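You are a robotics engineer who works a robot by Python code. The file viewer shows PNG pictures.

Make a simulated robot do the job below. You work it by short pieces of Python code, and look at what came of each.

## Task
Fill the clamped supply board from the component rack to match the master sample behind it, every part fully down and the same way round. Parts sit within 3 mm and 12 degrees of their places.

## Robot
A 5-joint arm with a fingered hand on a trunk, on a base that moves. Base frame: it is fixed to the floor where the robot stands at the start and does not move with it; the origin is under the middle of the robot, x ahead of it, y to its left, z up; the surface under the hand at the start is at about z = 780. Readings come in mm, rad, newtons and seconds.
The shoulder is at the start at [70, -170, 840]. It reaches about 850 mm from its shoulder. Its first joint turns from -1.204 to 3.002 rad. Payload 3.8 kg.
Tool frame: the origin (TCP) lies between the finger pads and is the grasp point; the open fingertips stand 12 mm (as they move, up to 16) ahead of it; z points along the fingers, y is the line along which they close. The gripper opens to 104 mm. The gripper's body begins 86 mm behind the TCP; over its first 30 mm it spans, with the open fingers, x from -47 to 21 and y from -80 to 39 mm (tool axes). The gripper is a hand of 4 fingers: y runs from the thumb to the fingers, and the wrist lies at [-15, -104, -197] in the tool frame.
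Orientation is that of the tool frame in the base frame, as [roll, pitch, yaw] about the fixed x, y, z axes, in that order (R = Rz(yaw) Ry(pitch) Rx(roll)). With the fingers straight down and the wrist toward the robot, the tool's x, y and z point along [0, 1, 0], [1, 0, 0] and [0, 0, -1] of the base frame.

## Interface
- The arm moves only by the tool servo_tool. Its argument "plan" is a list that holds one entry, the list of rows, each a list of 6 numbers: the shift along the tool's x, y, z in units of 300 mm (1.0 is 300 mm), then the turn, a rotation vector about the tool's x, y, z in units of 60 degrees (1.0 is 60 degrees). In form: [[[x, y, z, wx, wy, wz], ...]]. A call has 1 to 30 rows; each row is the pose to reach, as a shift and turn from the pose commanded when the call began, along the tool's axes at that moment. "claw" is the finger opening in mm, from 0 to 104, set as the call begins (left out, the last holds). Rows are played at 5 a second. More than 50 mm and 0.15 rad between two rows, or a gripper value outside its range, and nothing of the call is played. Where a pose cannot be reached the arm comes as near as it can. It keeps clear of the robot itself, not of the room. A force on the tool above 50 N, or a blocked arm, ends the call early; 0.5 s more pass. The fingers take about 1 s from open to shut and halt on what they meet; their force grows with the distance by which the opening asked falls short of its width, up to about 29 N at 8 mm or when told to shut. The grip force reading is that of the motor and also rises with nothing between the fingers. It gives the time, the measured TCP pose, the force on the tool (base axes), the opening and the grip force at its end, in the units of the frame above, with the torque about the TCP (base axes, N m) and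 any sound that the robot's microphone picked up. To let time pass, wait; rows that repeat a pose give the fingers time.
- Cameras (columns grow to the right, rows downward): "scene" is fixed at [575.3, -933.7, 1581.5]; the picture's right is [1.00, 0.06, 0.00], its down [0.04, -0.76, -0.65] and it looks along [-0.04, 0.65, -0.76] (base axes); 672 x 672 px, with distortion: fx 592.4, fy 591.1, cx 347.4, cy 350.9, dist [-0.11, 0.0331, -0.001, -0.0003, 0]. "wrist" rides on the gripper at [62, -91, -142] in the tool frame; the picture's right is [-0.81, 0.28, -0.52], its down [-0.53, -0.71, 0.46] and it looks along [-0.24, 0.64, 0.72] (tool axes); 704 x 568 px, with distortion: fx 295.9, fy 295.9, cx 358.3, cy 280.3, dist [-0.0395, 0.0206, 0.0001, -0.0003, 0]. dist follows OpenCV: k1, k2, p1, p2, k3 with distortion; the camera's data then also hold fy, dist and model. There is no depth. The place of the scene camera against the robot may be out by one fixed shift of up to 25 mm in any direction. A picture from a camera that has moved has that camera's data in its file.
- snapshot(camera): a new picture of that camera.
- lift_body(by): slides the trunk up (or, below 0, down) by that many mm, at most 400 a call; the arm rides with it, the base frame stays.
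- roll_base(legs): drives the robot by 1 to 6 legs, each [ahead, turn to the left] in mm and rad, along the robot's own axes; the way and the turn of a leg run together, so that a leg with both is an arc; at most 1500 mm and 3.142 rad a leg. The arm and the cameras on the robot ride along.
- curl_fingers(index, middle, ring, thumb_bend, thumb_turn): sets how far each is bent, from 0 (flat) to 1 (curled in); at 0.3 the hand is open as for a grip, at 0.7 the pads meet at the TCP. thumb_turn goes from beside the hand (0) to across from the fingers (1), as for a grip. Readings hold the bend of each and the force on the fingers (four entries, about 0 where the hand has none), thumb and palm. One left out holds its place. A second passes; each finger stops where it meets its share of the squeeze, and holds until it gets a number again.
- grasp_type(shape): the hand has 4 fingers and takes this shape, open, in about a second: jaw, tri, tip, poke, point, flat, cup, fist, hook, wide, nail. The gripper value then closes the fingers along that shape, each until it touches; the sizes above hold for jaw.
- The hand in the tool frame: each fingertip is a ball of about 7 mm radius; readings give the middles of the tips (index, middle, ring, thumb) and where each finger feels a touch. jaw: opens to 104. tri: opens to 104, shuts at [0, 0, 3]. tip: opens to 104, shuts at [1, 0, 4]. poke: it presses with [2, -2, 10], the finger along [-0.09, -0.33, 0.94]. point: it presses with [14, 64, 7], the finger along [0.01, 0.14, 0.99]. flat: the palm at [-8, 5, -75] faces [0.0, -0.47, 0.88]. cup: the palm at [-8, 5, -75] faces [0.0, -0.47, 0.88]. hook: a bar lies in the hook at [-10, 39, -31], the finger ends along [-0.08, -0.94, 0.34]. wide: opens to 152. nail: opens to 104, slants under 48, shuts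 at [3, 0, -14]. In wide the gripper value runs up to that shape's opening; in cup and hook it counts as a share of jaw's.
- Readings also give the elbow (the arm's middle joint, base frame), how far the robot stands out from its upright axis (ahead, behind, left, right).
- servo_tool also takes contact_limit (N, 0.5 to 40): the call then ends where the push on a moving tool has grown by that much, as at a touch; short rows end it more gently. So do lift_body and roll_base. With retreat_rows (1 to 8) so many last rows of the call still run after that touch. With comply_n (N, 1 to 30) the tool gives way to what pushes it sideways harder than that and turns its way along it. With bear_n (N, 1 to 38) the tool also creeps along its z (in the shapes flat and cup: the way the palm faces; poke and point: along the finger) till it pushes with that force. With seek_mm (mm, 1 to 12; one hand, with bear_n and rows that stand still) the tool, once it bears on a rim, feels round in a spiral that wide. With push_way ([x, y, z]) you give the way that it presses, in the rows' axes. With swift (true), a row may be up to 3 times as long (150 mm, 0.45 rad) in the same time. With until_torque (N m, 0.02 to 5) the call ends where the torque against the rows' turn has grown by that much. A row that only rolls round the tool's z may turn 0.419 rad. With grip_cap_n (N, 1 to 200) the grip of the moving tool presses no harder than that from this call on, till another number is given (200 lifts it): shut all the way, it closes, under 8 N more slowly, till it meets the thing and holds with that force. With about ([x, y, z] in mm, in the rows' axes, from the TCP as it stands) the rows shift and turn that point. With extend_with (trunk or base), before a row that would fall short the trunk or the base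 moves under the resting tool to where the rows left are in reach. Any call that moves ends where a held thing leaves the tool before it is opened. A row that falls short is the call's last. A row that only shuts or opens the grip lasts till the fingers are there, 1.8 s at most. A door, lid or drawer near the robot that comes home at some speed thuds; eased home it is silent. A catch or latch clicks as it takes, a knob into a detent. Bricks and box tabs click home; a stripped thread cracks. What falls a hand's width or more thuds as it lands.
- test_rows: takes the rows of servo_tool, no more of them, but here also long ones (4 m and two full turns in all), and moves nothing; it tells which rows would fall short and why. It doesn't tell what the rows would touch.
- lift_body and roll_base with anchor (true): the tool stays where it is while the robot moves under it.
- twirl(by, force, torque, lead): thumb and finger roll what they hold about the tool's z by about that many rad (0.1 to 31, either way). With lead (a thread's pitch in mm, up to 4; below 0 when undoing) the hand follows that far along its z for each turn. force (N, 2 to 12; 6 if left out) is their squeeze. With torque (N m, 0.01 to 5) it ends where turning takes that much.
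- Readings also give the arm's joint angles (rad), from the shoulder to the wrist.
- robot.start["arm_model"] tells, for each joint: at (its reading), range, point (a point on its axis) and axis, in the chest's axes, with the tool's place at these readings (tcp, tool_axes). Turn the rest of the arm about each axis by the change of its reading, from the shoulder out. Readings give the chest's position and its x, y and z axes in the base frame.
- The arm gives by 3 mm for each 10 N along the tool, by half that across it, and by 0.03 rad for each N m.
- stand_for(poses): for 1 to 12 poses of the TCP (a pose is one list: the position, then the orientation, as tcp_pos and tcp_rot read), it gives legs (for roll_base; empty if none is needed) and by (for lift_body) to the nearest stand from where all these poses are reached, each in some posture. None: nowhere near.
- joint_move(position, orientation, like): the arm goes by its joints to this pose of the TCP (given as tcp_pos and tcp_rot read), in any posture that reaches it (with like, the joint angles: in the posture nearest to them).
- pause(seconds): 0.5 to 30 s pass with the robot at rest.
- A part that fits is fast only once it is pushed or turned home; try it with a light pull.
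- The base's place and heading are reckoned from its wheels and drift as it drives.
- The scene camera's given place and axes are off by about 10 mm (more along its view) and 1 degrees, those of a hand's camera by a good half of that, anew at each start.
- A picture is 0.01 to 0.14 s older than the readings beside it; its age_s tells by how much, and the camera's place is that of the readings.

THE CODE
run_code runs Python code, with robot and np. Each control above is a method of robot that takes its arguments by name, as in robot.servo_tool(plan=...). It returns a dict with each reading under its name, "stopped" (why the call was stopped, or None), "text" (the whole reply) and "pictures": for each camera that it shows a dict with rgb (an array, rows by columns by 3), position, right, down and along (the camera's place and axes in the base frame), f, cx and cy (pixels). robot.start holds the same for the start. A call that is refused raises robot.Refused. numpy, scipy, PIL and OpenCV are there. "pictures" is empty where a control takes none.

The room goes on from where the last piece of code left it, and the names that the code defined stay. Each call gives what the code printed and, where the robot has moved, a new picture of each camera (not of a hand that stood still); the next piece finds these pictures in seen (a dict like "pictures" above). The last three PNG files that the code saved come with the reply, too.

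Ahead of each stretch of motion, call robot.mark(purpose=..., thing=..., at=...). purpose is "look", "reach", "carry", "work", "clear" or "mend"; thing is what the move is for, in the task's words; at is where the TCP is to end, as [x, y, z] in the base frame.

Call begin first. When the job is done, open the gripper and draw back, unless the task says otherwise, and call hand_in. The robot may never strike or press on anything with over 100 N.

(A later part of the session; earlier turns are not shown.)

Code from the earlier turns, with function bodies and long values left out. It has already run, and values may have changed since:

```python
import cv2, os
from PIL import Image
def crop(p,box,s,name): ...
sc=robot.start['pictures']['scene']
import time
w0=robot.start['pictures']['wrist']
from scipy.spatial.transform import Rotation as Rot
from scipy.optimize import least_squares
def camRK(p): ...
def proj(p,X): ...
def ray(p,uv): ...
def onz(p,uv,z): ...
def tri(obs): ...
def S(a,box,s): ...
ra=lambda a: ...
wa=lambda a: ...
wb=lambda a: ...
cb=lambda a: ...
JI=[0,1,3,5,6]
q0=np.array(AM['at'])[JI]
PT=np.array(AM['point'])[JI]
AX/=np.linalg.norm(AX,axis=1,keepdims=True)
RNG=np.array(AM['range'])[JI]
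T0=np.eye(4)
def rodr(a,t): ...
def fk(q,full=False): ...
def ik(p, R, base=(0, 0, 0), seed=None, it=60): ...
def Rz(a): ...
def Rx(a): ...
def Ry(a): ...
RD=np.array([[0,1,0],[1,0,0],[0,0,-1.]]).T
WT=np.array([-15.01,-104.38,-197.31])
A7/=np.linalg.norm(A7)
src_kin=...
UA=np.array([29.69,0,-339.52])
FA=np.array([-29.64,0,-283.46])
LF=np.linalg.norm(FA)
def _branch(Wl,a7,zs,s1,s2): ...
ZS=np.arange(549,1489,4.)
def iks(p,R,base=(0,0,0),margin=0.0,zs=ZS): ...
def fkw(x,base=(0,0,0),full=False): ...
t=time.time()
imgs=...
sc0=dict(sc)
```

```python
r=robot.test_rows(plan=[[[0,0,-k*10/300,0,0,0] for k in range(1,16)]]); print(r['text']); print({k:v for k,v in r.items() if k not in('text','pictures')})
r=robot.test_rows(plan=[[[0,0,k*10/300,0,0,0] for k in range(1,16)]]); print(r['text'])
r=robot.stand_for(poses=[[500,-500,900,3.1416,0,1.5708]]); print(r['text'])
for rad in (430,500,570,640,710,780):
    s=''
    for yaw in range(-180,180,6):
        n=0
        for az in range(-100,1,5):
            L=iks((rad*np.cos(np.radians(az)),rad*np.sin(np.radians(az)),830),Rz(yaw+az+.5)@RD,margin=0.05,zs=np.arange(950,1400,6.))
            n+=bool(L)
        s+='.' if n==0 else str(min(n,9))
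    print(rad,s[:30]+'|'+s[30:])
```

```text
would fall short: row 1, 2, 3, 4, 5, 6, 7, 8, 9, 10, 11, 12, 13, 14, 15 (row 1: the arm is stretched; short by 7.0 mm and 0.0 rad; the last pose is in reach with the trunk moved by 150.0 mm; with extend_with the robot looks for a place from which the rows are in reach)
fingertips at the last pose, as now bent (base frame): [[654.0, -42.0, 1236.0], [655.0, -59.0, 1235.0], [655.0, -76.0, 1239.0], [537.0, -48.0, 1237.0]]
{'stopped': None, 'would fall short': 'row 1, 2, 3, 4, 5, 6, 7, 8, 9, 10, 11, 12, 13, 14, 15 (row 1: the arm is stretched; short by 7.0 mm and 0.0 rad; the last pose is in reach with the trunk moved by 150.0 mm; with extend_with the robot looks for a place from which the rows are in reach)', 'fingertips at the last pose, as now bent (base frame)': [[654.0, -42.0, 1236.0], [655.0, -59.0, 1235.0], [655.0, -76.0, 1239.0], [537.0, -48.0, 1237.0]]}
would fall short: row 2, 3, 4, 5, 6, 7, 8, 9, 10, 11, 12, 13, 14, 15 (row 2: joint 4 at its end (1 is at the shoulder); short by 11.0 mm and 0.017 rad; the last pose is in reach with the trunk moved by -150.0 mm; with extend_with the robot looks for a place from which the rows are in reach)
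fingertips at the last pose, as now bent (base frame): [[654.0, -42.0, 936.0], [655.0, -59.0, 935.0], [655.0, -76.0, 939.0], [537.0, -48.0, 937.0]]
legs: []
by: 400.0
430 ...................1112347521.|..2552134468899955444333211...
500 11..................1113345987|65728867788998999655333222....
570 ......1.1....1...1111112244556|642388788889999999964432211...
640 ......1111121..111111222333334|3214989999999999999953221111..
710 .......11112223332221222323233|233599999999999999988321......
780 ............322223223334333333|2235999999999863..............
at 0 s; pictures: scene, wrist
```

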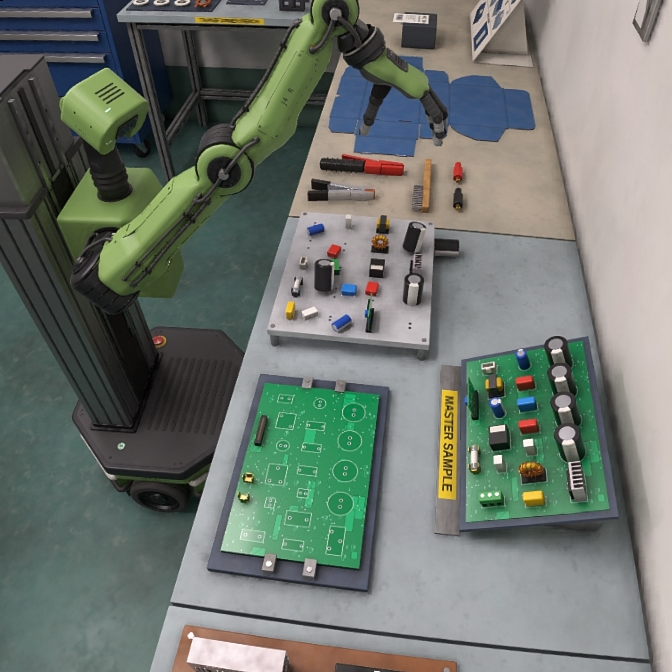

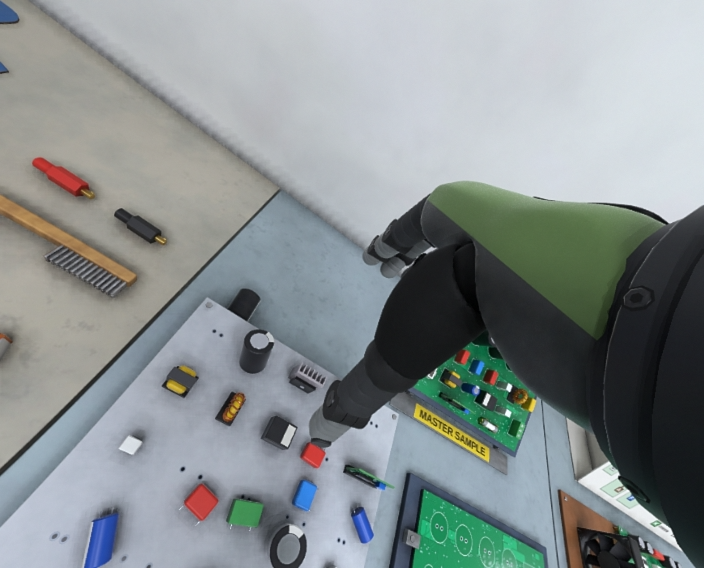

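```python
mb=lambda a:S(a,(425,325),5)
for n,a,b in [('frame near right',mb((173,1025)),wb((606,612))),('pcb near right',mb((205,985)),wb((600,592))),('yellow',mb((540,845)),wb((688,382))),('white',mb((365,670)),wb((577,418))),('red',mb((497,270)),wb((388,165))),('label',mb((68,865)),wb((490,640)))]:
    print(n,*tri([(sc,a),(w0,b)]))
def pose_of(r): 
    T=np.eye(4); T[:3,:3]=Rot.from_euler('xyz',r['tcp_rot']).as_matrix(); T[:3,3]=r['tcp_pos']; return T
def camT(p):
    R,K,c,d=camRK(p); T=np.eye(4); T[:3,:3]=R.T; T[:3,3]=c; return T
TC_nom=np.linalg.inv(pose_of(robot.start))@camT(w0); print(np.round(TC_nom,4).tolist())
def wcam(T,TC=None,rgb=None):
    C=T@(TC_nom if TC is None else TC); p={k:w0[k] for k in('f','fy','cx','cy','dist')}
    p.update(position=C[:3,3],right=C[:3,0],down=C[:3,1],along=C[:3,2],rgb=rgb); return p
# mask of free view
freepoly=np.array([(15,15),(690,15),(690,170),(430,165),(345,250),(340,350),(290,440),(340,465),(470,370),(540,410),(600,555),(15,555)],np.int32)
FM=np.zeros((568,704),np.uint8); cv2.fillPoly(FM,[freepoly],1); FD=cv2.distanceTransform(FM,cv2.DIST_L2,3)
rng=np.random.default_rng(0)
def fkb(Q):
    n=len(Q); R=np.tile(np.eye(3),(n,1,1)); t=np.zeros((n,3)); P=[]
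    for i in range(5):
        P.append(R@PT[i]+t)
        M=Rot.from_rotvec((Q[:,i]-q0[i])[:,None]*AX[i]).as_matrix(); t=t+np.einsum('nij,nj->ni',R,PT[i]-M@PT[i]); R=R@M
    return R@T0[:3,:3], t+R@T0[:3,3], np.stack(P,1)
Q=rng.uniform([-1.05,0.0,0.1,-1.9,-2.8],[2.0,2.3,2.2,1.9,2.8],(1500000,5))
RQ,tQ,PQ=fkb(Q); tQ[:,2]+=1240
ok=(RQ[:,2,2]<-0.6)&(tQ[:,2]>935)&(tQ[:,2]<1030)&(tQ[:,0]>330)&(tQ[:,0]<830)
Q,RQ,tQ,PQ=Q[ok],RQ[ok],tQ[ok],PQ[ok]; print(len(Q))
def viewscore(X):
    X=np.array(X,float); Rc=RQ@TC_nom[:3,:3]; c=tQ+RQ@TC_nom[:3,3]
    Y=np.einsum('nji,nkj->nki',Rc,X[None]-c[:,None]); u=358+296*Y[...,0]/Y[...,2]; v=280+296*Y[...,1]/Y[...,2]
    m=(Y[...,2]>0)&(u>0)&(u<703)&(v>0)&(v<567)
    vis=np.where(m,FM[np.clip(v,0,567).astype(int),np.clip(u,0,703).astype(int)],0)
    return vis.mean(1),Y[...,2].mean(1),c
grid=lambda x0,x1,y0,y1,z:[(x,y,z) for x in np.linspace(x0,x1,4) for y in np.linspace(y0,y1,4)]
for name,X in [('rack',grid(430,680,-230,50,835)),('board',grid(420,580,-620,-350,802)),('master',[(x,y,800+(x-720)*.45) for x in (720,800,870) for y in(-560,-430,-300)])]:
    vis,d,c=viewscore(X); print(name)
    for i in np.argsort(d+2000*(1-vis))[:8]: print(Q[i],tQ[i],'cam',c[i],round(vis[i],2),round(d[i]),'z',RQ[i,:,2],'y',RQ[i,:,1])
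```

```text
frame near right [ 716.18 -581.76  799.67] [3.8, 3.8]
pcb near right [ 723.06 -572.05  804.47] [1.8, 1.8]
yellow [ 804.24 -556.69  866.06] [1.4, 1.4]
white [ 765.23 -496.57  852.84] [1.0, 1.0]
red [ 815.86 -362.41  868.53] [0.5, 0.5]
label [ 688.46 -525.74  783.22] [1.4, 1.4]
[[-0.8114, -0.5319, -0.2423, 61.0269], [0.2759, -0.7141, 0.6434, -91.6217], [-0.5153, 0.4552, 0.7261, -142.5461], [0.0, 0.0, 0.0, 1.0]]
19459
rack
[-0.45  1.13  2.1   0.05  0.36] [ 477.6  -269.24  961.32] cam [ 301.3  -306.08  962.04] 1.0 308 z [ 0.79  0.06 -0.61] y [0.37 0.75 0.56]
[-0.47  1.11  2.19 -0.07  0.57] [ 462.71 -248.52  958.01] cam [ 285.46 -273.58  977.81] 1.0 313 z [ 0.71  0.13 -0.69] y [0.5  0.6  0.62]
[ 1.38  0.03  0.45 -1.79 -0.92] [ 665.14 -207.36 1028.72] cam [ 618.97 -157.87 1195.63] 1.0 320 z [-0.35 -0.47 -0.81] y [ 0.53  0.62 -0.59]
[-0.43  1.19  1.93  0.36  0.57] [ 478.06 -287.82  963.49] cam [ 306.87 -343.77  964.35] 1.0 324 z [ 0.75  0.25 -0.62] y [0.32 0.68 0.66]
[-0.52  1.18  2.2  -0.19  0.55] [ 454.88 -271.36  935.25] cam [ 279.12 -285.5   971.93] 1.0 330 z [ 0.65  0.01 -0.76] y [0.57 0.65 0.5 ]
[-0.45  1.43  2.18  0.25  0.5 ] [ 452.16 -216.68 1014.14] cam [ 298.12 -309.82 1019.96] 1.0 334 z [ 0.72  0.29 -0.62] y [0.1  0.85 0.52]
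[-0.45  1.34  1.96  0.26  0.77] [ 481.46 -297.49  968.03] cam [ 310.95 -347.96  996.58] 1.0 340 z [ 0.65  0.22 -0.73] y [0.44 0.67 0.6 ]
[-0.49  1.3   2.08  0.1   0.76] [ 465.81 -272.13  956.71] cam [ 294.38 -314.28  992.43] 1.0 341 z [ 0.63  0.2  -0.75] y [0.5  0.64 0.58]
board
[-0.9   2.21  1.36  0.37  1.17] [ 549.45 -506.71  958.45] cam [ 416.88 -488.05 1078.92] 1.0 249 z [ 0.21 -0.41 -0.89] y [ 0.61  0.77 -0.21]
[-0.77  2.    2.07 -0.65  0.86] [ 490.88 -435.2   942.35] cam [ 335.06 -375.52 1010.12] 1.0 254 z [ 0.38 -0.65 -0.66] y [ 0.74  0.64 -0.2 ]
[-0.98  2.27  1.32  0.49  1.26] [ 535.1  -489.35  938.43] cam [ 419.88 -477.73 1076.37] 1.0 260 z [ 0.09 -0.36 -0.93] y [ 0.58  0.78 -0.25]
[-0.94  2.18  1.35  0.5   0.76] [ 528.95 -506.3   936.6 ] cam [ 399.63 -523.62 1060.76] 1.0 261 z [ 0.34 -0.4  -0.85] y [ 0.28  0.91 -0.32]
[-0.48  1.38  1.14  1.    0.3 ] [ 448.7  -550.25  935.72] cam [ 277.49 -604.38  949.79] 1.0 262 z [ 0.79 -0.02 -0.61] y [0.27 0.91 0.32]
[-0.89  2.06  1.31  0.45  0.87] [ 521.16 -550.45  944.3 ] cam [ 381.22 -544.06 1057.5 ] 1.0 263 z [ 0.31 -0.42 -0.85] y [ 0.51  0.83 -0.23]
[-0.77  1.9   1.32  0.45  1.06] [ 503.49 -558.85  949.92] cam [ 358.06 -541.93 1054.81] 1.0 263 z [ 0.29 -0.29 -0.91] y [0.72 0.7  0.01]
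[-0.93  2.29  2.15 -0.89  1.18] [ 489.62 -404.58  937.87] cam [ 339.32 -328.71 1001.84] 1.0 264 z [ 0.32 -0.72 -0.61] y [ 0.79  0.56 -0.24]
master
[ 1.11  0.23  0.5  -0.7  -1.16] [ 803.53 -382.23  953.04] cam [ 650.69 -306.8  1011.22] 1.0 229 z [ 0.35 -0.71 -0.62] y [ 0.81  0.56 -0.19]
[ 1.29  0.31  0.22 -0.69 -1.19] [ 782.68 -444.86  973.17] cam [ 642.04 -358.29 1045.03] 1.0 248 z [ 0.24 -0.72 -0.65] y [ 0.83  0.5  -0.25]
[ 1.09  0.19  0.69 -0.95 -1.17] [ 794.45 -345.52  979.46] cam [ 644.36 -277.12 1051.8 ] 1.0 264 z [ 0.32 -0.68 -0.66] y [ 0.77  0.6  -0.24]
[ 1.38  0.19  0.13 -0.81 -1.5 ] [ 796.5  -352.15  979.15] cam [ 648.76 -303.24 1069.8 ] 1.0 271 z [ 0.35 -0.7  -0.62] y [ 0.57  0.69 -0.45]
[ 1.14  0.47  0.59 -1.32  0.09] [ 668.07 -485.    956.87] cam [ 652.8  -380.28 1102.6 ] 1.0 276 z [-0.23 -0.04 -0.97] y [ 0.84 -0.51 -0.18]
[ 0.7   0.39  1.24 -0.94 -0.66] [ 717.54 -436.11  966.11] cam [ 581.72 -326.25 1009.93] 1.0 276 z [ 0.28 -0.68 -0.68] y [0.95 0.3  0.09]
[ 0.74  0.43  1.29 -1.76  1.92] [ 640.18 -417.12  938.35] cam [ 644.06 -393.98 1116.92] 1.0 276 z [ 0.53  0.18 -0.83] y [-0.34 -0.85 -0.4 ]
[ 1.14  0.19  0.64 -1.02 -1.29] [ 789.43 -347.34  985.29] cam [ 641.24 -285.07 1066.55] 1.0 277 z [ 0.32 -0.7  -0.64] y [ 0.7   0.63 -0.34]
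at 0 s; pictures: none, as the robot has not moved
```

```python
Qs=[];Rs=[];ts=[]
for k in range(6):
    Q=rng.uniform([-1.05,0.2,0.15,-1.9,-1.5],[1.3,2.3,2.2,1.0,2.8],(1000000,5))
    RQ,tQ,PQ=fkb(Q); tQ[:,2]+=1240
    ok=(RQ[:,2,2]<-0.7)&(tQ[:,2]>925+np.clip(tQ[:,0]-640,0,200)*.4)&(tQ[:,2]<1040)&(tQ[:,0]>330)&(tQ[:,0]<780)
    Qs.append(Q[ok]);Rs.append(RQ[ok]);ts.append(tQ[ok])
Q,RQ,tQ=np.vstack(Qs),np.vstack(Rs),np.vstack(ts); print(len(Q))
GR=grid(430,680,-230,50,835);GB=grid(420,580,-620,-350,802);GM=[(x,y,800+(x-720)*.5) for x in (720,800,870) for y in(-560,-430,-300)]
want=[((470,-170,1100),GR),((620,-220,1120),GR),((650,-400,1110),GM),((570,-540,1080),GB),((430,-520,1070),GB),((420,-380,1060),GB)]
cands=[]
for C,X in want:
    vis,d,c=viewscore(X); s=np.linalg.norm(c-C,axis=1)+500*(1-vis); I=np.argsort(s)[:150]; cands.append((I,s[I],vis,c))
cost=cands[0][1].copy(); back=[]
for k in range(1,len(cands)):
    D=35*np.linalg.norm(Q[cands[k][0]][:,None]-Q[cands[k-1][0]][None],axis=2)+cost[None]
    back.append(D.argmin(1)); cost=D.min(1)+cands[k][1]
j=cost.argmin(); path=[j]
for b in back[::-1]: j=b[j]; path.append(j)
SV=[]
for k,j in enumerate(path[::-1]):
    i=cands[k][0][j]; SV.append(Q[i]); print(Q[i],tQ[i],'cam',cands[k][3][i],round(cands[k][2][i],2),'z',RQ[i,:,2],'y',RQ[i,:,1])
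for a,b in zip([q0]+SV[:-1],SV):
    _,t,P=fkb(np.linspace(a,b,7)); print((t+[0,0,1240]).round().tolist(),'elbow',(P[[3,6],2]+[0,0,1240]).round().tolist())
```

```text
132410
[-0.81  2.24  1.96  0.05  2.72] [ 464.47 -271.71  945.14] cam [ 415.41 -280.42 1118.21] 1.0 z [-0.18  0.5  -0.85] y [ 0.96 -0.11 -0.26]
[-0.81  2.24  1.96  0.05  2.72] [ 464.47 -271.71  945.14] cam [ 415.41 -280.42 1118.21] 1.0 z [-0.18  0.5  -0.85] y [ 0.96 -0.11 -0.26]
[ 0.73  0.45  1.25 -1.6   1.81] [ 657.26 -436.35  936.91] cam [ 647.89 -398.59 1112.76] 1.0 z [ 0.55  0.18 -0.82] y [-0.21 -0.92 -0.33]
[ 1.11  0.72  0.49 -1.86  0.96] [ 488.8  -561.17  943.3 ] cam [ 596.93 -557.39 1087.28] 0.94 z [-0.21  0.49 -0.85] y [-0.22 -0.87 -0.45]
[-1.02  2.23  1.2   0.43  1.4 ] [ 541.74 -548.01  939.09] cam [ 425.76 -504.92 1069.98] 1.0 z [ 0.05 -0.41 -0.91] y [ 0.75  0.62 -0.24]
[-0.99  2.28  1.37  0.27  1.35] [ 552.47 -499.67  934.35] cam [ 428.9  -461.92 1059.82] 1.0 z [ 0.12 -0.44 -0.89] y [ 0.7   0.67 -0.24]
[[596.0, -48.0, 1489.0], [748.0, -295.0, 1316.0], [703.0, -577.0, 1157.0], [576.0, -745.0, 1165.0], [564.0, -702.0, 1238.0], [605.0, -495.0, 1150.0], [464.0, -272.0, 945.0]] elbow [[205.0, -461.0, 1127.0], [243.0, -435.0, 1365.0]]
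[[464.0, -272.0, 945.0], [464.0, -272.0, 945.0], [464.0, -272.0, 945.0], [464.0, -272.0, 945.0], [464.0, -272.0, 945.0], [464.0, -272.0, 945.0], [464.0, -272.0, 945.0]] elbow [[243.0, -435.0, 1365.0], [243.0, -435.0, 1365.0]]
[[464.0, -272.0, 945.0], [564.0, -398.0, 1034.0], [585.0, -534.0, 1100.0], [565.0, -635.0, 1097.0], [558.0, -660.0, 1033.0], [595.0, -589.0, 960.0], [657.0, -436.0, 937.0]] elbow [[97.0, -501.0, 1164.0], [295.0, -318.0, 1032.0]]
[[657.0, -436.0, 937.0], [639.0, -469.0, 931.0], [615.0, -498.0, 929.0], [588.0, -522.0, 929.0], [556.0, -541.0, 932.0], [523.0, -554.0, 936.0], [489.0, -561.0, 943.0]] elbow [[313.0, -357.0, 1092.0], [313.0, -392.0, 1153.0]]
[[489.0, -561.0, 943.0], [370.0, -747.0, 914.0], [291.0, -885.0, 1006.0], [324.0, -931.0, 1139.0], [450.0, -870.0, 1192.0], [560.0, -725.0, 1107.0], [542.0, -548.0, 939.0]] elbow [[101.0, -507.0, 1209.0], [263.0, -438.0, 1323.0]]
[[542.0, -548.0, 939.0], [544.0, -540.0, 938.0], [546.0, -532.0, 937.0], [548.0, -524.0, 936.0], [550.0, -516.0, 935.0], [551.0, -508.0, 935.0], [552.0, -500.0, 934.0]] elbow [[267.0, -432.0, 1330.0], [271.0, -427.0, 1337.0]]
at 0 s; pictures: none, as the robot has not moved
```

```python
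Qs=[];Rs=[];ts=[]
for k in range(4):
    Q=rng.uniform([-1.05,1.2,0.3,-1.5,-0.5],[-0.3,2.45,2.3,1.2,2.85],(1000000,5))
    RQ,tQ,PQ=fkb(Q); tQ[:,2]+=1240
    ok=(RQ[:,2,2]<-0.65)&(tQ[:,2]>920+np.clip(tQ[:,0]-640,0,200)*.4)&(tQ[:,2]<1080)&(tQ[:,0]>330)&(tQ[:,0]<780)
    Qs.append(Q[ok]);Rs.append(RQ[ok]);ts.append(tQ[ok])
Q,RQ,tQ=np.vstack(Qs),np.vstack(Rs),np.vstack(ts); print(len(Q))
want=[((430,-200,1110),GR),((520,-330,1130),GR+GM),((570,-480,1120),GM),((480,-600,1090),GB),((430,-500,1060),GB),((370,-380,1040),GB)]
cands=[]
for C,X in want:
    vis,d,c=viewscore(X); s=np.linalg.norm(c-C,axis=1)+300*(1-vis); I=np.argsort(s)[:150]; cands.append((I,s[I],vis,c))
cost=cands[0][1].copy(); back=[]
for k in range(1,len(cands)):
    D=15*np.linalg.norm(Q[cands[k][0]][:,None]-Q[cands[k-1][0]][None],axis=2)+cost[None]
    back.append(D.argmin(1)); cost=D.min(1)+cands[k][1]
j=cost.argmin(); path=[j]
for b in back[::-1]: j=b[j]; path.append(j)
SV=[]
for k,j in enumerate(path[::-1]):
    i=cands[k][0][j]; SV.append(Q[i]); print(Q[i],tQ[i],'cam',cands[k][3][i],round(cands[k][2][i],2),'z',RQ[i,:,2],'y',RQ[i,:,1])
def smoothpath(qa,qb,n=14,w=(200,200,150,100,60),zmin=None,zc=0):
    w=np.array(w,float); lin=np.linspace(qa,qb,n+1)
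    def f(v):
        P=np.vstack([qa,v.reshape(-1,5),qb]); R,t,_=fkb(P)
        r=[(np.diff(P,axis=0)*w).ravel(),np.diff(t,axis=0).ravel(),100*np.diff(R,axis=0).ravel()]
        if zmin is not None: r.append(5*np.maximum(0,zmin-t[1:-1,2]-zc))
        return np.concatenate(r)
    lo=np.tile(RNG[:,0]+.005,n-1);hi=np.tile(RNG[:,1]-.005,n-1)
    s=least_squares(f,np.clip(lin[1:-1].ravel(),lo+1e-4,hi-1e-4),bounds=(lo,hi),max_nfev=40)
    return np.vstack([qa,s.x.reshape(-1,5),qb])
P=smoothpath(q0,SV[0]); R_,t_,P_=fkb(P)
for a,b,c,d in zip(P,t_,P_,R_): print(a,b+[0,0,1240],c[2]+[0,0,1240],d[:,2])
```

```text
606565
[-0.9   2.44  1.93  0.1   2.82] [ 454.69 -255.23  923.91] cam [ 431.48 -251.98 1102.48] 1.0 z [-0.33  0.41 -0.85] y [ 0.92 -0.08 -0.39]
[-0.91  2.39  1.54  0.62  2.78] [ 491.44 -321.4   967.62] cam [ 483.83 -335.1  1147.04] 0.92 z [-0.42  0.47 -0.78] y [ 0.88  0.01 -0.47]
[-1.03  2.32  1.1   0.29  2.79] [ 612.27 -532.76  989.86] cam [ 543.85 -461.96 1140.67] 1.0 z [ 0.08  0.16 -0.98] y [ 0.9  -0.43  0.  ]
[-1.03  2.32  1.04  0.77  0.38] [ 582.01 -538.96  986.23] cam [ 465.49 -579.83 1117.34] 1.0 z [ 0.53 -0.41 -0.74] y [-0.12  0.83 -0.54]
[-1.03  2.31  1.26  0.48  1.02] [ 551.57 -505.7   934.49] cam [ 430.98 -498.58 1068.08] 1.0 z [ 0.21 -0.48 -0.86] y [ 0.4   0.84 -0.37]
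[-0.84  2.19  1.86 -0.33  1.08] [ 528.2  -434.71  939.35] cam [ 377.78 -391.08 1028.28] 0.94 z [ 0.34 -0.56 -0.75] y [ 0.68  0.7  -0.21]
[ 2.22 -0.17  0.36 -1.93  0.17] [ 596.3  -47.8 1489.3] [ 319.3 -110.6 1464.9] [ 0. -0. -1.]
[ 1.98 -0.12  0.74 -2.    0.18] [ 627.85  -78.82 1458.56] [ 367.78 -130.39 1401.2 ] [ 0.07  0.07 -1.  ]
[ 1.75 -0.06  1.11 -2.    0.2 ] [ 650.78 -111.08 1421.91] [ 398.6  -148.94 1328.14] [ 0.2   0.12 -0.97]
[ 1.51 -0.    1.46 -1.99  0.25] [ 653.33 -144.32 1378.54] [ 410.65 -168.4  1250.62] [ 0.35  0.15 -0.93]
[ 1.28  0.06  1.78 -1.9   0.33] [ 648.92 -176.8  1333.1 ] [ 402.81 -190.73 1169.82] [ 0.51  0.15 -0.85]
[ 1.02  0.15  2.03 -1.73  0.45] [ 637.04 -207.84 1287.28] [ 371.7  -219.03 1089.53] [ 0.66  0.12 -0.74]
[ 0.75  0.27  2.21 -1.5   0.63] [ 617.54 -236.16 1242.44] [ 314.66 -258.63 1020.22] [ 0.78  0.1  -0.62]
[ 0.47  0.44  2.31 -1.25  0.89] [ 592.36 -259.11 1199.41] [ 236.12 -315.35  980.72] [ 0.85  0.11 -0.52]
[ 0.22  0.69  2.35 -1.01  1.2 ] [ 566.12 -273.53 1158.22] [ 155.01 -385.76  990.8 ] [ 0.85  0.18 -0.49]
[-0.01  0.98  2.34 -0.81  1.52] [ 542.97 -279.72 1118.01] [  97.82 -451.3  1050.46] [ 0.79  0.29 -0.54]
[-0.21  1.28  2.3  -0.63  1.83] [ 523.04 -280.67 1078.22] [  78.97 -494.88 1139.09] [ 0.66  0.4  -0.64]
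[-0.39  1.58  2.24 -0.46  2.12] [ 504.81 -278.47 1038.92] [  99.02 -509.   1232.71] [ 0.46  0.47 -0.75]
[-0.56  1.88  2.16 -0.28  2.38] [ 487.15 -273.93 1000.37] [ 150.02 -492.96 1311.7 ] [ 0.21  0.5  -0.84]
[-0.73  2.17  2.06 -0.09  2.61] [ 470.13 -266.72  962.37] [ 219.39 -450.35 1362.43] [-0.06  0.48 -0.88]
[-0.9   2.44  1.93  0.1   2.82] [ 454.69 -255.23  923.91] [ 292.38 -388.26 1377.4 ] [-0.33  0.41 -0.85]
at 0 s; pictures: none, as the robot has not moved
```

```python
import pickle
LOG=[]; VIEWS=[]; STAND=[0]
last=dict(robot.start)
def short(r):
    ks=['stopped','time_s','tcp_pos','tcp_rot','contact_force','gripper_width','grip_force','joint angles','chest position','robot x, y, heading']
    s=' '.join('%s=%s'%(k.split(',')[0].replace(' ','_'),r.get(k)) for k in ks if r.get(k) is not None)
    known=set(robot.start.keys())
    ex={k:v for k,v in r.items() if k not in known}
    return s+(' EX '+str(ex) if ex else '')
def rec(r,tag='',show=True):
    global last
    last=r; LOG.append((tag,{k:v for k,v in r.items() if k!='pictures'}))
    if show: print(tag,short(r))
    return r
def view(tag,n=2,scene=True):
    ps=[robot.snapshot(camera='wrist')['pictures']['wrist'] for _ in range(n)]
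    p=dict(ps[-1]); p['rgb']=np.clip(np.mean([q['rgb'].astype(float) for q in ps],0)+.5,0,255).astype(np.uint8)
    v=dict(tag=tag,w=p,r={k:x for k,x in last.items() if k!='pictures'},stand=STAND[0])
    if scene: v['s']=robot.snapshot(camera='scene')['pictures']['scene']
    VIEWS.append(v); pickle.dump(v,open('view%03d.pkl'%(len(VIEWS)-1),'wb')); print('view',len(VIEWS)-1,tag); return v
def qnow(): return np.array(last['joint angles'])[JI]
def row_of(Tc,T):
    D=np.linalg.inv(Tc)@T; return np.r_[D[:3,3]/300,Rot.from_matrix(D[:3,:3]).as_rotvec()/np.radians(60)]
def rows_q(P,Tc=None,step=42.,rstep=0.135,jstep=0.16,ease=True):
    from scipy.interpolate import CubicSpline
    P=np.array(P); s=np.linspace(0,1,len(P)); u=np.linspace(0,1,400)
    F=CubicSpline(s,P)(u) if len(P)>2 else P[0]+u[:,None]*(P[1]-P[0])
    R,t,_=fkb(F)
    d=np.maximum(np.maximum(np.linalg.norm(np.diff(t,axis=0),axis=1)/step,Rot.from_matrix(R[1:]@R[:-1].transpose(0,2,1)).magnitude()/rstep),np.abs(np.diff(F,axis=0)).max(1)/jstep)
    L=np.r_[0,np.cumsum(d)]; n=max(1,int(np.ceil(L[-1]))); w=np.ones(n)
    if ease and L[-1]>2: n+=1; w=np.ones(n); w[0]=w[-1]=0.5
    at=np.cumsum(w)/w.sum()*L[-1]
    Qr=np.array([np.interp(at,L,F[:,j]) for j in range(5)]).T
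    if Tc is None: Tc=fk(P[0])
    return [row_of(Tc,fk(q)).tolist() for q in Qr],Qr
VIEWS.append(dict(tag='start',w=w0,s=sc0,r={k:x for k,x in last.items() if k!='pictures'},stand=0))
robot.mark(purpose='look',thing='component rack',at=[523,-281,1078])
r=rec(robot.grasp_type(shape='tip'),'tip'); print(r['fingertips'],r['bend']); view('tip')
r=rec(robot.lift_body(by=400),'lift')
PP=P.copy()
rows,Qr=rows_q(PP[:11]); print(len(rows))
tr=robot.test_rows(plan=[rows[:30]]); print(tr['text'])
```

```text
tip time_s=0.9 tcp_pos=[596.4, -48.1, 1088.8] tcp_rot=[3.14, 0.0, 1.57] contact_force=[0.5, 0.6, 0.2] gripper_width=102.9 grip_force=0.0 joint_angles=[2.217, -0.175, 0.0, 0.363, 0.0, -1.934, 0.175] chest_position=[1.0, 0.1, 840.6] robot_x=[0.7, -0.4, -0.002]
[[0.2, 57.9, 2.7], [-8.8, -2.9, -42.8], [-25.0, -6.5, -49.9], [-0.4, -59.1, 2.0]] [0.31, 0.9, 0.92, 0.3, 0.97]
view 1 tip
lift time_s=5.9 tcp_pos=[596.3, -49.0, 1489.2] tcp_rot=[3.14, 0.001, 1.57] contact_force=[0.3, 0.0, -0.2] gripper_width=103.8 grip_force=0.1 joint_angles=[2.225, -0.175, 0.0, 0.346, 0.0, -1.925, 0.175] chest_position=[-0.8, 0.9, 1238.2] robot_x=[0.7, -0.4, -0.002]
21
every row is in reach
fingertips at the last pose, as now bent (base frame): [[568.0, -301.0, 1109.0], [490.0, -306.0, 1102.0], [481.0, -321.0, 1096.0], [479.0, -258.0, 1043.0]]
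at 6 s; pictures: scene, wrist
```

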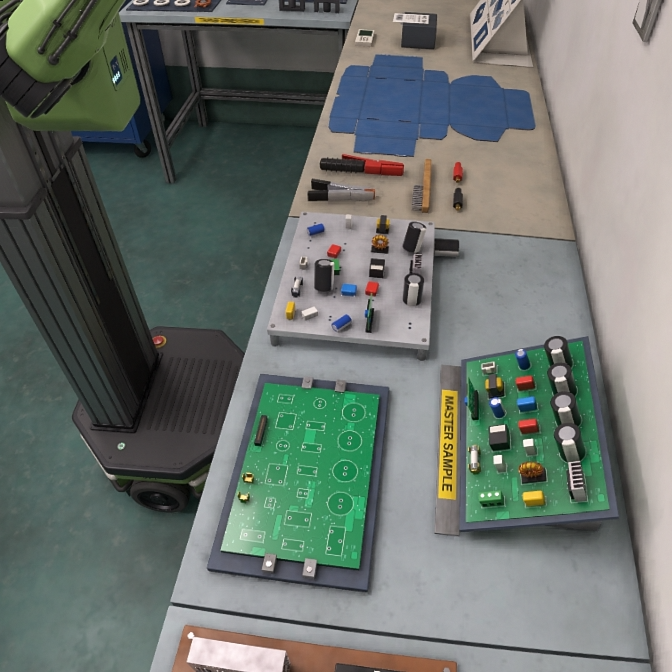

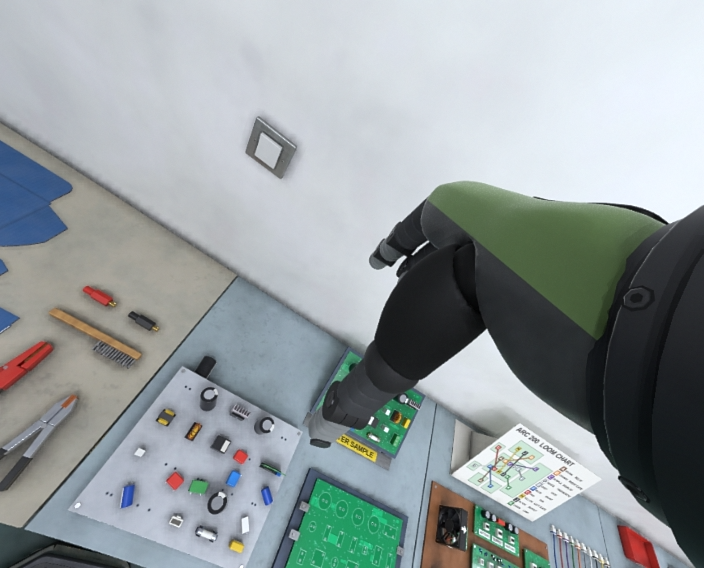

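```python
view('high')
r=rec(robot.servo_tool(plan=[rows],claw=60),'swing'); print(r['fingertips'],PP[10]); view('rack A')
```

```text
view 2 high
swing time_s=10.4 tcp_pos=[523.0, -280.9, 1076.5] tcp_rot=[2.423, -0.566, 1.557] contact_force=[0.3, 0.0, -0.1] gripper_width=60.1 grip_force=0.1 joint_angles=[-0.204, 1.269, 0.0, 2.306, 0.0, -0.632, 1.826] chest_position=[-0.4, 0.7, 1238.2] robot_x=[0.7, -0.4, -0.002] EX {"joints allow a turn about the tool's z of": [0.0, 0.0]}
[[-0.6, 37.2, 4.6], [-7.7, -3.4, -46.9], [-25.2, -7.6, -54.8], [-0.1, -37.8, 3.0]] [-0.21  1.28  2.3  -0.63  1.83]
view 3 rack A
at 10 s; pictures: scene, wrist
```

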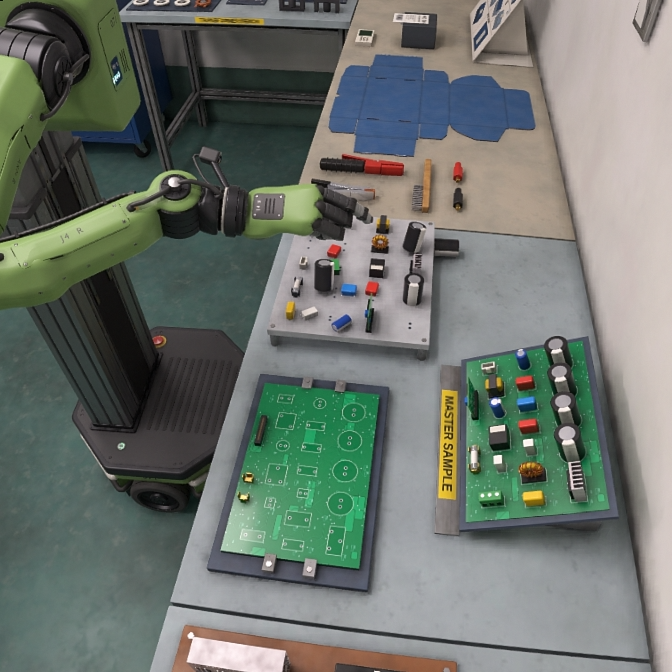

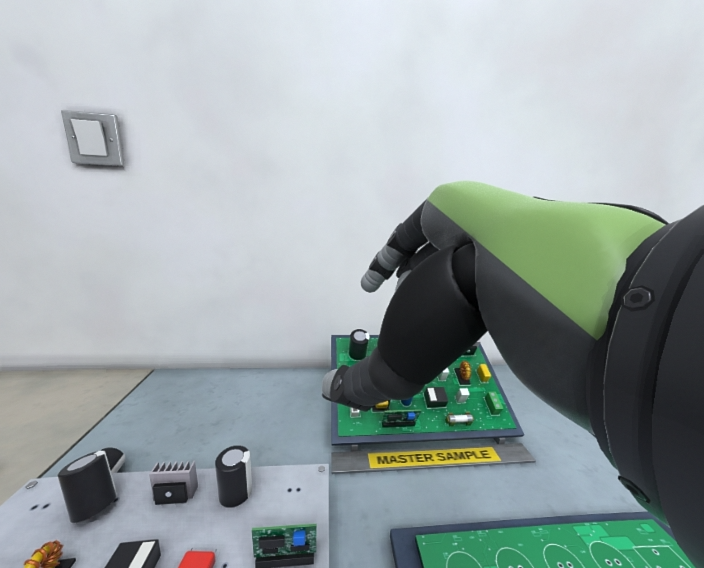

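```python
QC=PP[10].copy()   # commanded joints
def goq(P,tag,claw=None,**kw):
    global QC
    rows,Qr=rows_q(P)
    assert len(rows)<=30,len(rows)
    if claw is not None: kw['claw']=claw
    r=rec(robot.servo_tool(plan=[rows],**kw),tag); QC=np.array(P[-1]).copy()
    print('   dq',(qnow()-QC).round(3).tolist()); return r
robot.mark(purpose='look',thing='component rack',at=[455,-255,922])
goq(PP[10:],'sv0'); v=view('rack B'); Image.fromarray(v['w']['rgb']).resize((1408,1136),Image.LANCZOS).save('a.png')
robot.mark(purpose='look',thing='master sample',at=[612,-533,988])
goq([SV[0],SV[1]],'sv1'); v=view('rack C'); Image.fromarray(v['w']['rgb']).resize((1408,1136),Image.LANCZOS).save('b.png')
goq([SV[1],SV[2]],'sv2'); v=view('master')
```

```text
sv0 time_s=12.9 tcp_pos=[455.0, -257.9, 923.8] tcp_rot=[-2.708, -0.362, 1.322] contact_force=[0.4, -0.6, 0.6] gripper_width=60.1 grip_force=0.3 joint_angles=[-0.906, 2.44, 0.0, 1.923, 0.0, 0.103, 2.824] chest_position=[-1.0, 0.5, 1240.4] robot_x=[0.7, -0.4, -0.002] EX {"joints allow a turn about the tool's z of": [0.0, 0.0]}
   dq [-0.002, -0.001, -0.003, -0.0, 0.001]
view 4 rack B
sv1 time_s=14.2 tcp_pos=[491.6, -322.8, 968.9] tcp_rot=[-2.601, -0.432, 1.335] contact_force=[0.0, 0.4, -1.2] gripper_width=60.1 grip_force=0.0 joint_angles=[-0.906, 2.382, 0.0, 1.539, 0.0, 0.618, 2.775] chest_position=[-1.0, 0.4, 1240.4] robot_x=[0.7, -0.4, -0.002] EX {"joints allow a turn about the tool's z of": [0.0, 0.0]}
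   dq [0.001, -0.006, -0.001, 0.0, -0.007]
view 5 rack C
sv2 time_s=16.0 tcp_pos=[613.2, -535.2, 990.6] tcp_rot=[3.141, -0.179, 1.122] contact_force=[-0.1, 0.4, -0.3] gripper_width=60.1 grip_force=0.1 joint_angles=[-1.04, 2.32, 0.0, 1.087, 0.0, 0.3, 2.793] chest_position=[-1.1, 0.4, 1240.4] robot_x=[0.7, -0.4, -0.002] EX {"joints allow a turn about the tool's z of": [0.0, 0.0]}
   dq [-0.007, 0.004, -0.014, 0.01, 0.008]
view 6 master
at 16 s; pictures: scene, wrist, a.png, b.png
```

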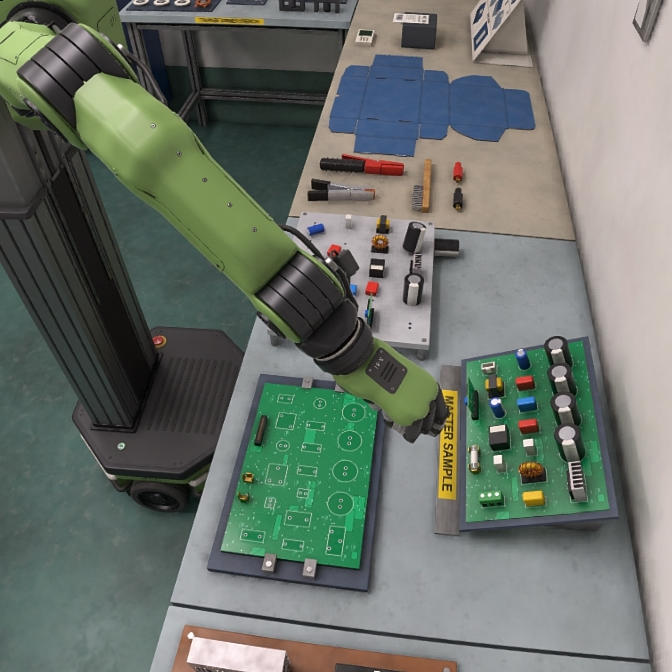

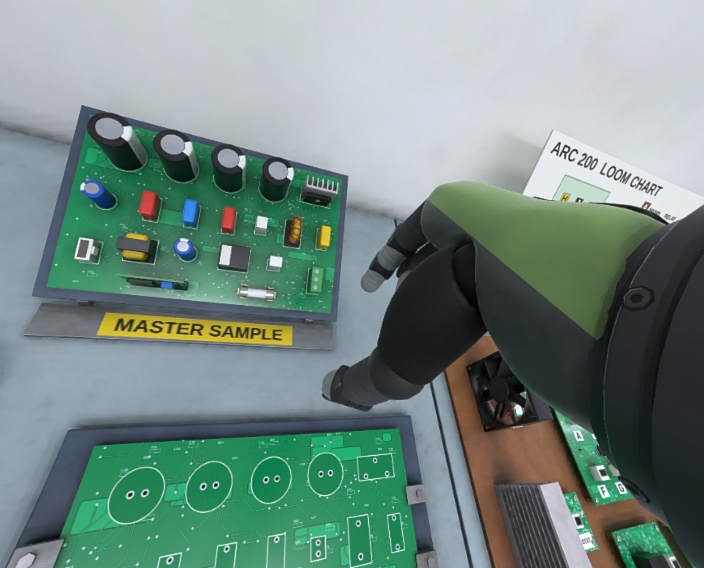

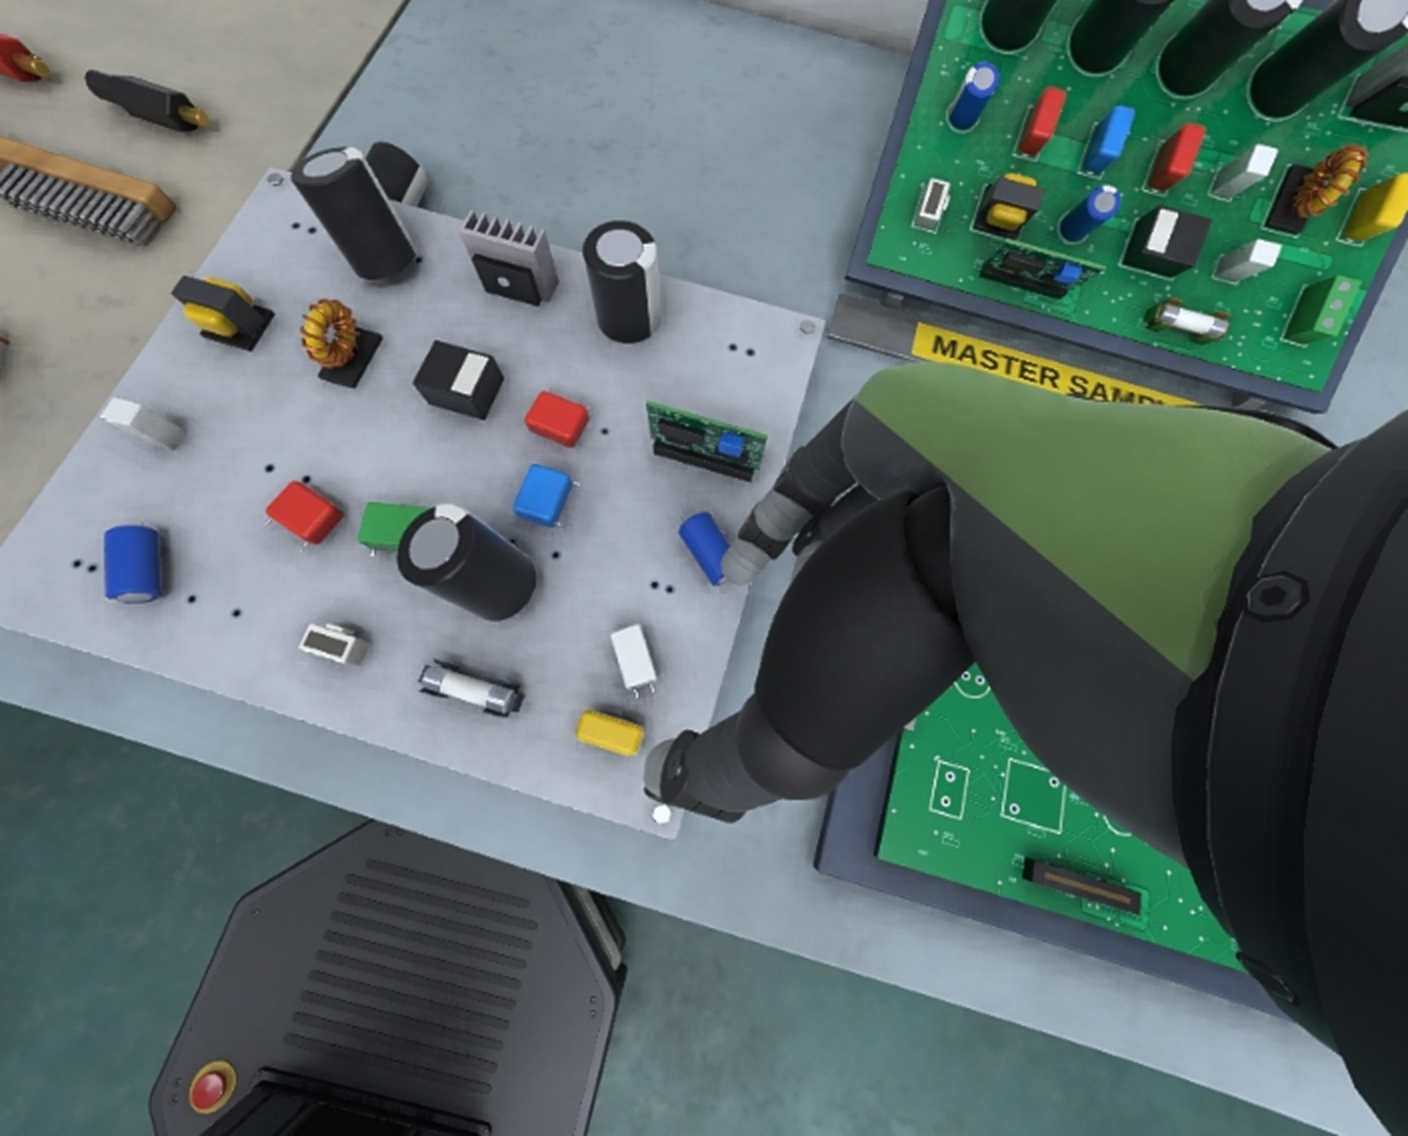

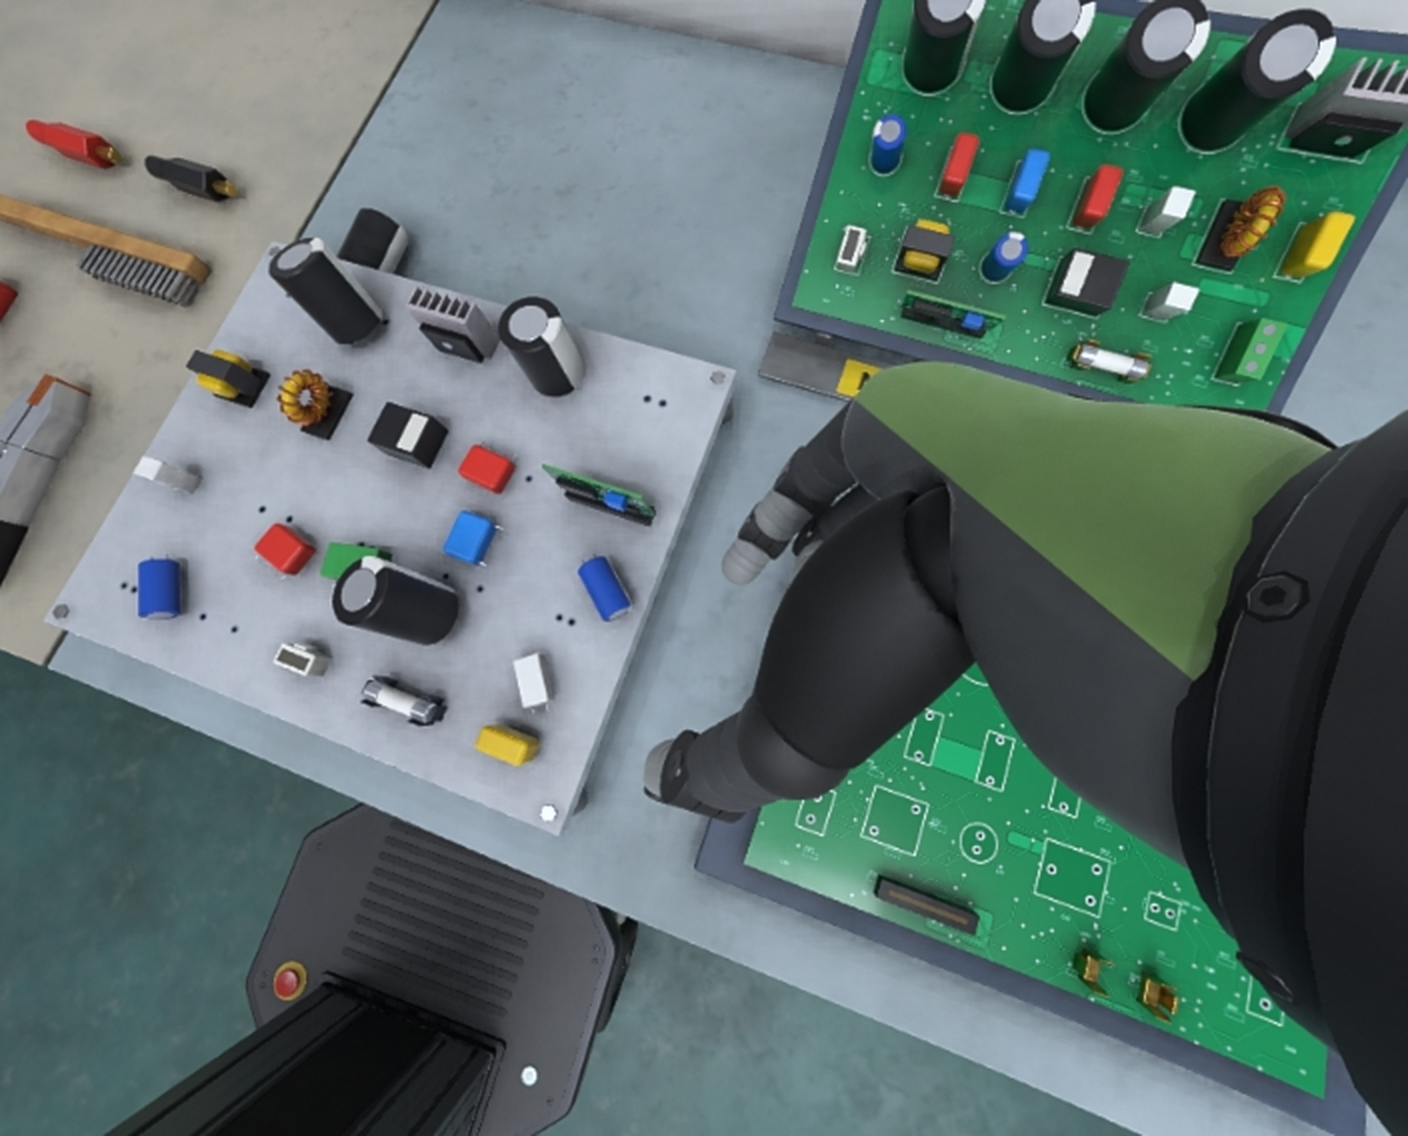

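```python
robot.mark(purpose='look',thing='supply board',at=[528,-435,939])
goq([SV[2],SV[3]],'sv3'); v=view('board A'); Image.fromarray(v['w']['rgb']).save('a.png')
goq([SV[3],SV[4]],'sv4'); v=view('board B'); Image.fromarray(v['w']['rgb']).resize((1408,1136),Image.LANCZOS).save('b.png')
goq([SV[4],SV[5]],'sv5'); v=view('board C')
ims=[np.array(Image.fromarray(V['s']['rgb']).crop((385,205,465,315)).resize((240,330),Image.LANCZOS)) for V in VIEWS]
Image.fromarray(np.vstack([np.hstack(ims[:5]),np.hstack(ims[5:10])])).save('c.png')
```

```text
sv3 time_s=20.5 tcp_pos=[581.1, -540.3, 986.9] tcp_rot=[-2.51, 0.407, -2.722] contact_force=[0.4, -0.9, 0.1] gripper_width=60.1 grip_force=0.0 joint_angles=[-1.037, 2.325, 0.0, 1.04, 0.0, 0.771, 0.38] chest_position=[-0.9, 0.5, 1240.4] robot_x=[0.7, -0.4, -0.002] EX {"joints allow a turn about the tool's z of": [0.0, 0.0]}
   dq [-0.003, 0.0, -0.003, 0.001, 0.0]
view 7 board A
sv4 time_s=22.0 tcp_pos=[551.5, -505.9, 934.5] tcp_rot=[-2.735, 0.376, 2.845] contact_force=[-0.6, -0.4, 0.1] gripper_width=60.1 grip_force=0.0 joint_angles=[-1.031, 2.313, 0.0, 1.269, 0.0, 0.469, 1.025] chest_position=[-0.8, 0.6, 1240.4] robot_x=[0.7, -0.4, -0.002] EX {"joints allow a turn about the tool's z of": [0.0, 0.0]}
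   dq [0.003, -0.001, 0.005, -0.009, 0.004]
view 8 board B
sv5 time_s=23.9 tcp_pos=[528.6, -434.7, 939.0] tcp_rot=[-2.862, 0.673, 2.541] contact_force=[-0.4, -0.4, 0.4] gripper_width=60.1 grip_force=0.0 joint_angles=[-0.845, 2.192, 0.0, 1.864, 0.0, -0.333, 1.079] chest_position=[-0.9, 0.5, 1240.4] robot_x=[0.7, -0.4, -0.002] EX {"joints allow a turn about the tool's z of": [0.0, 0.0]}
   dq [-0.004, 0.005, -0.0, -0.001, 0.003]
view 9 board C
at 24 s; pictures: scene, wrist, a.png, b.png, c.png
```

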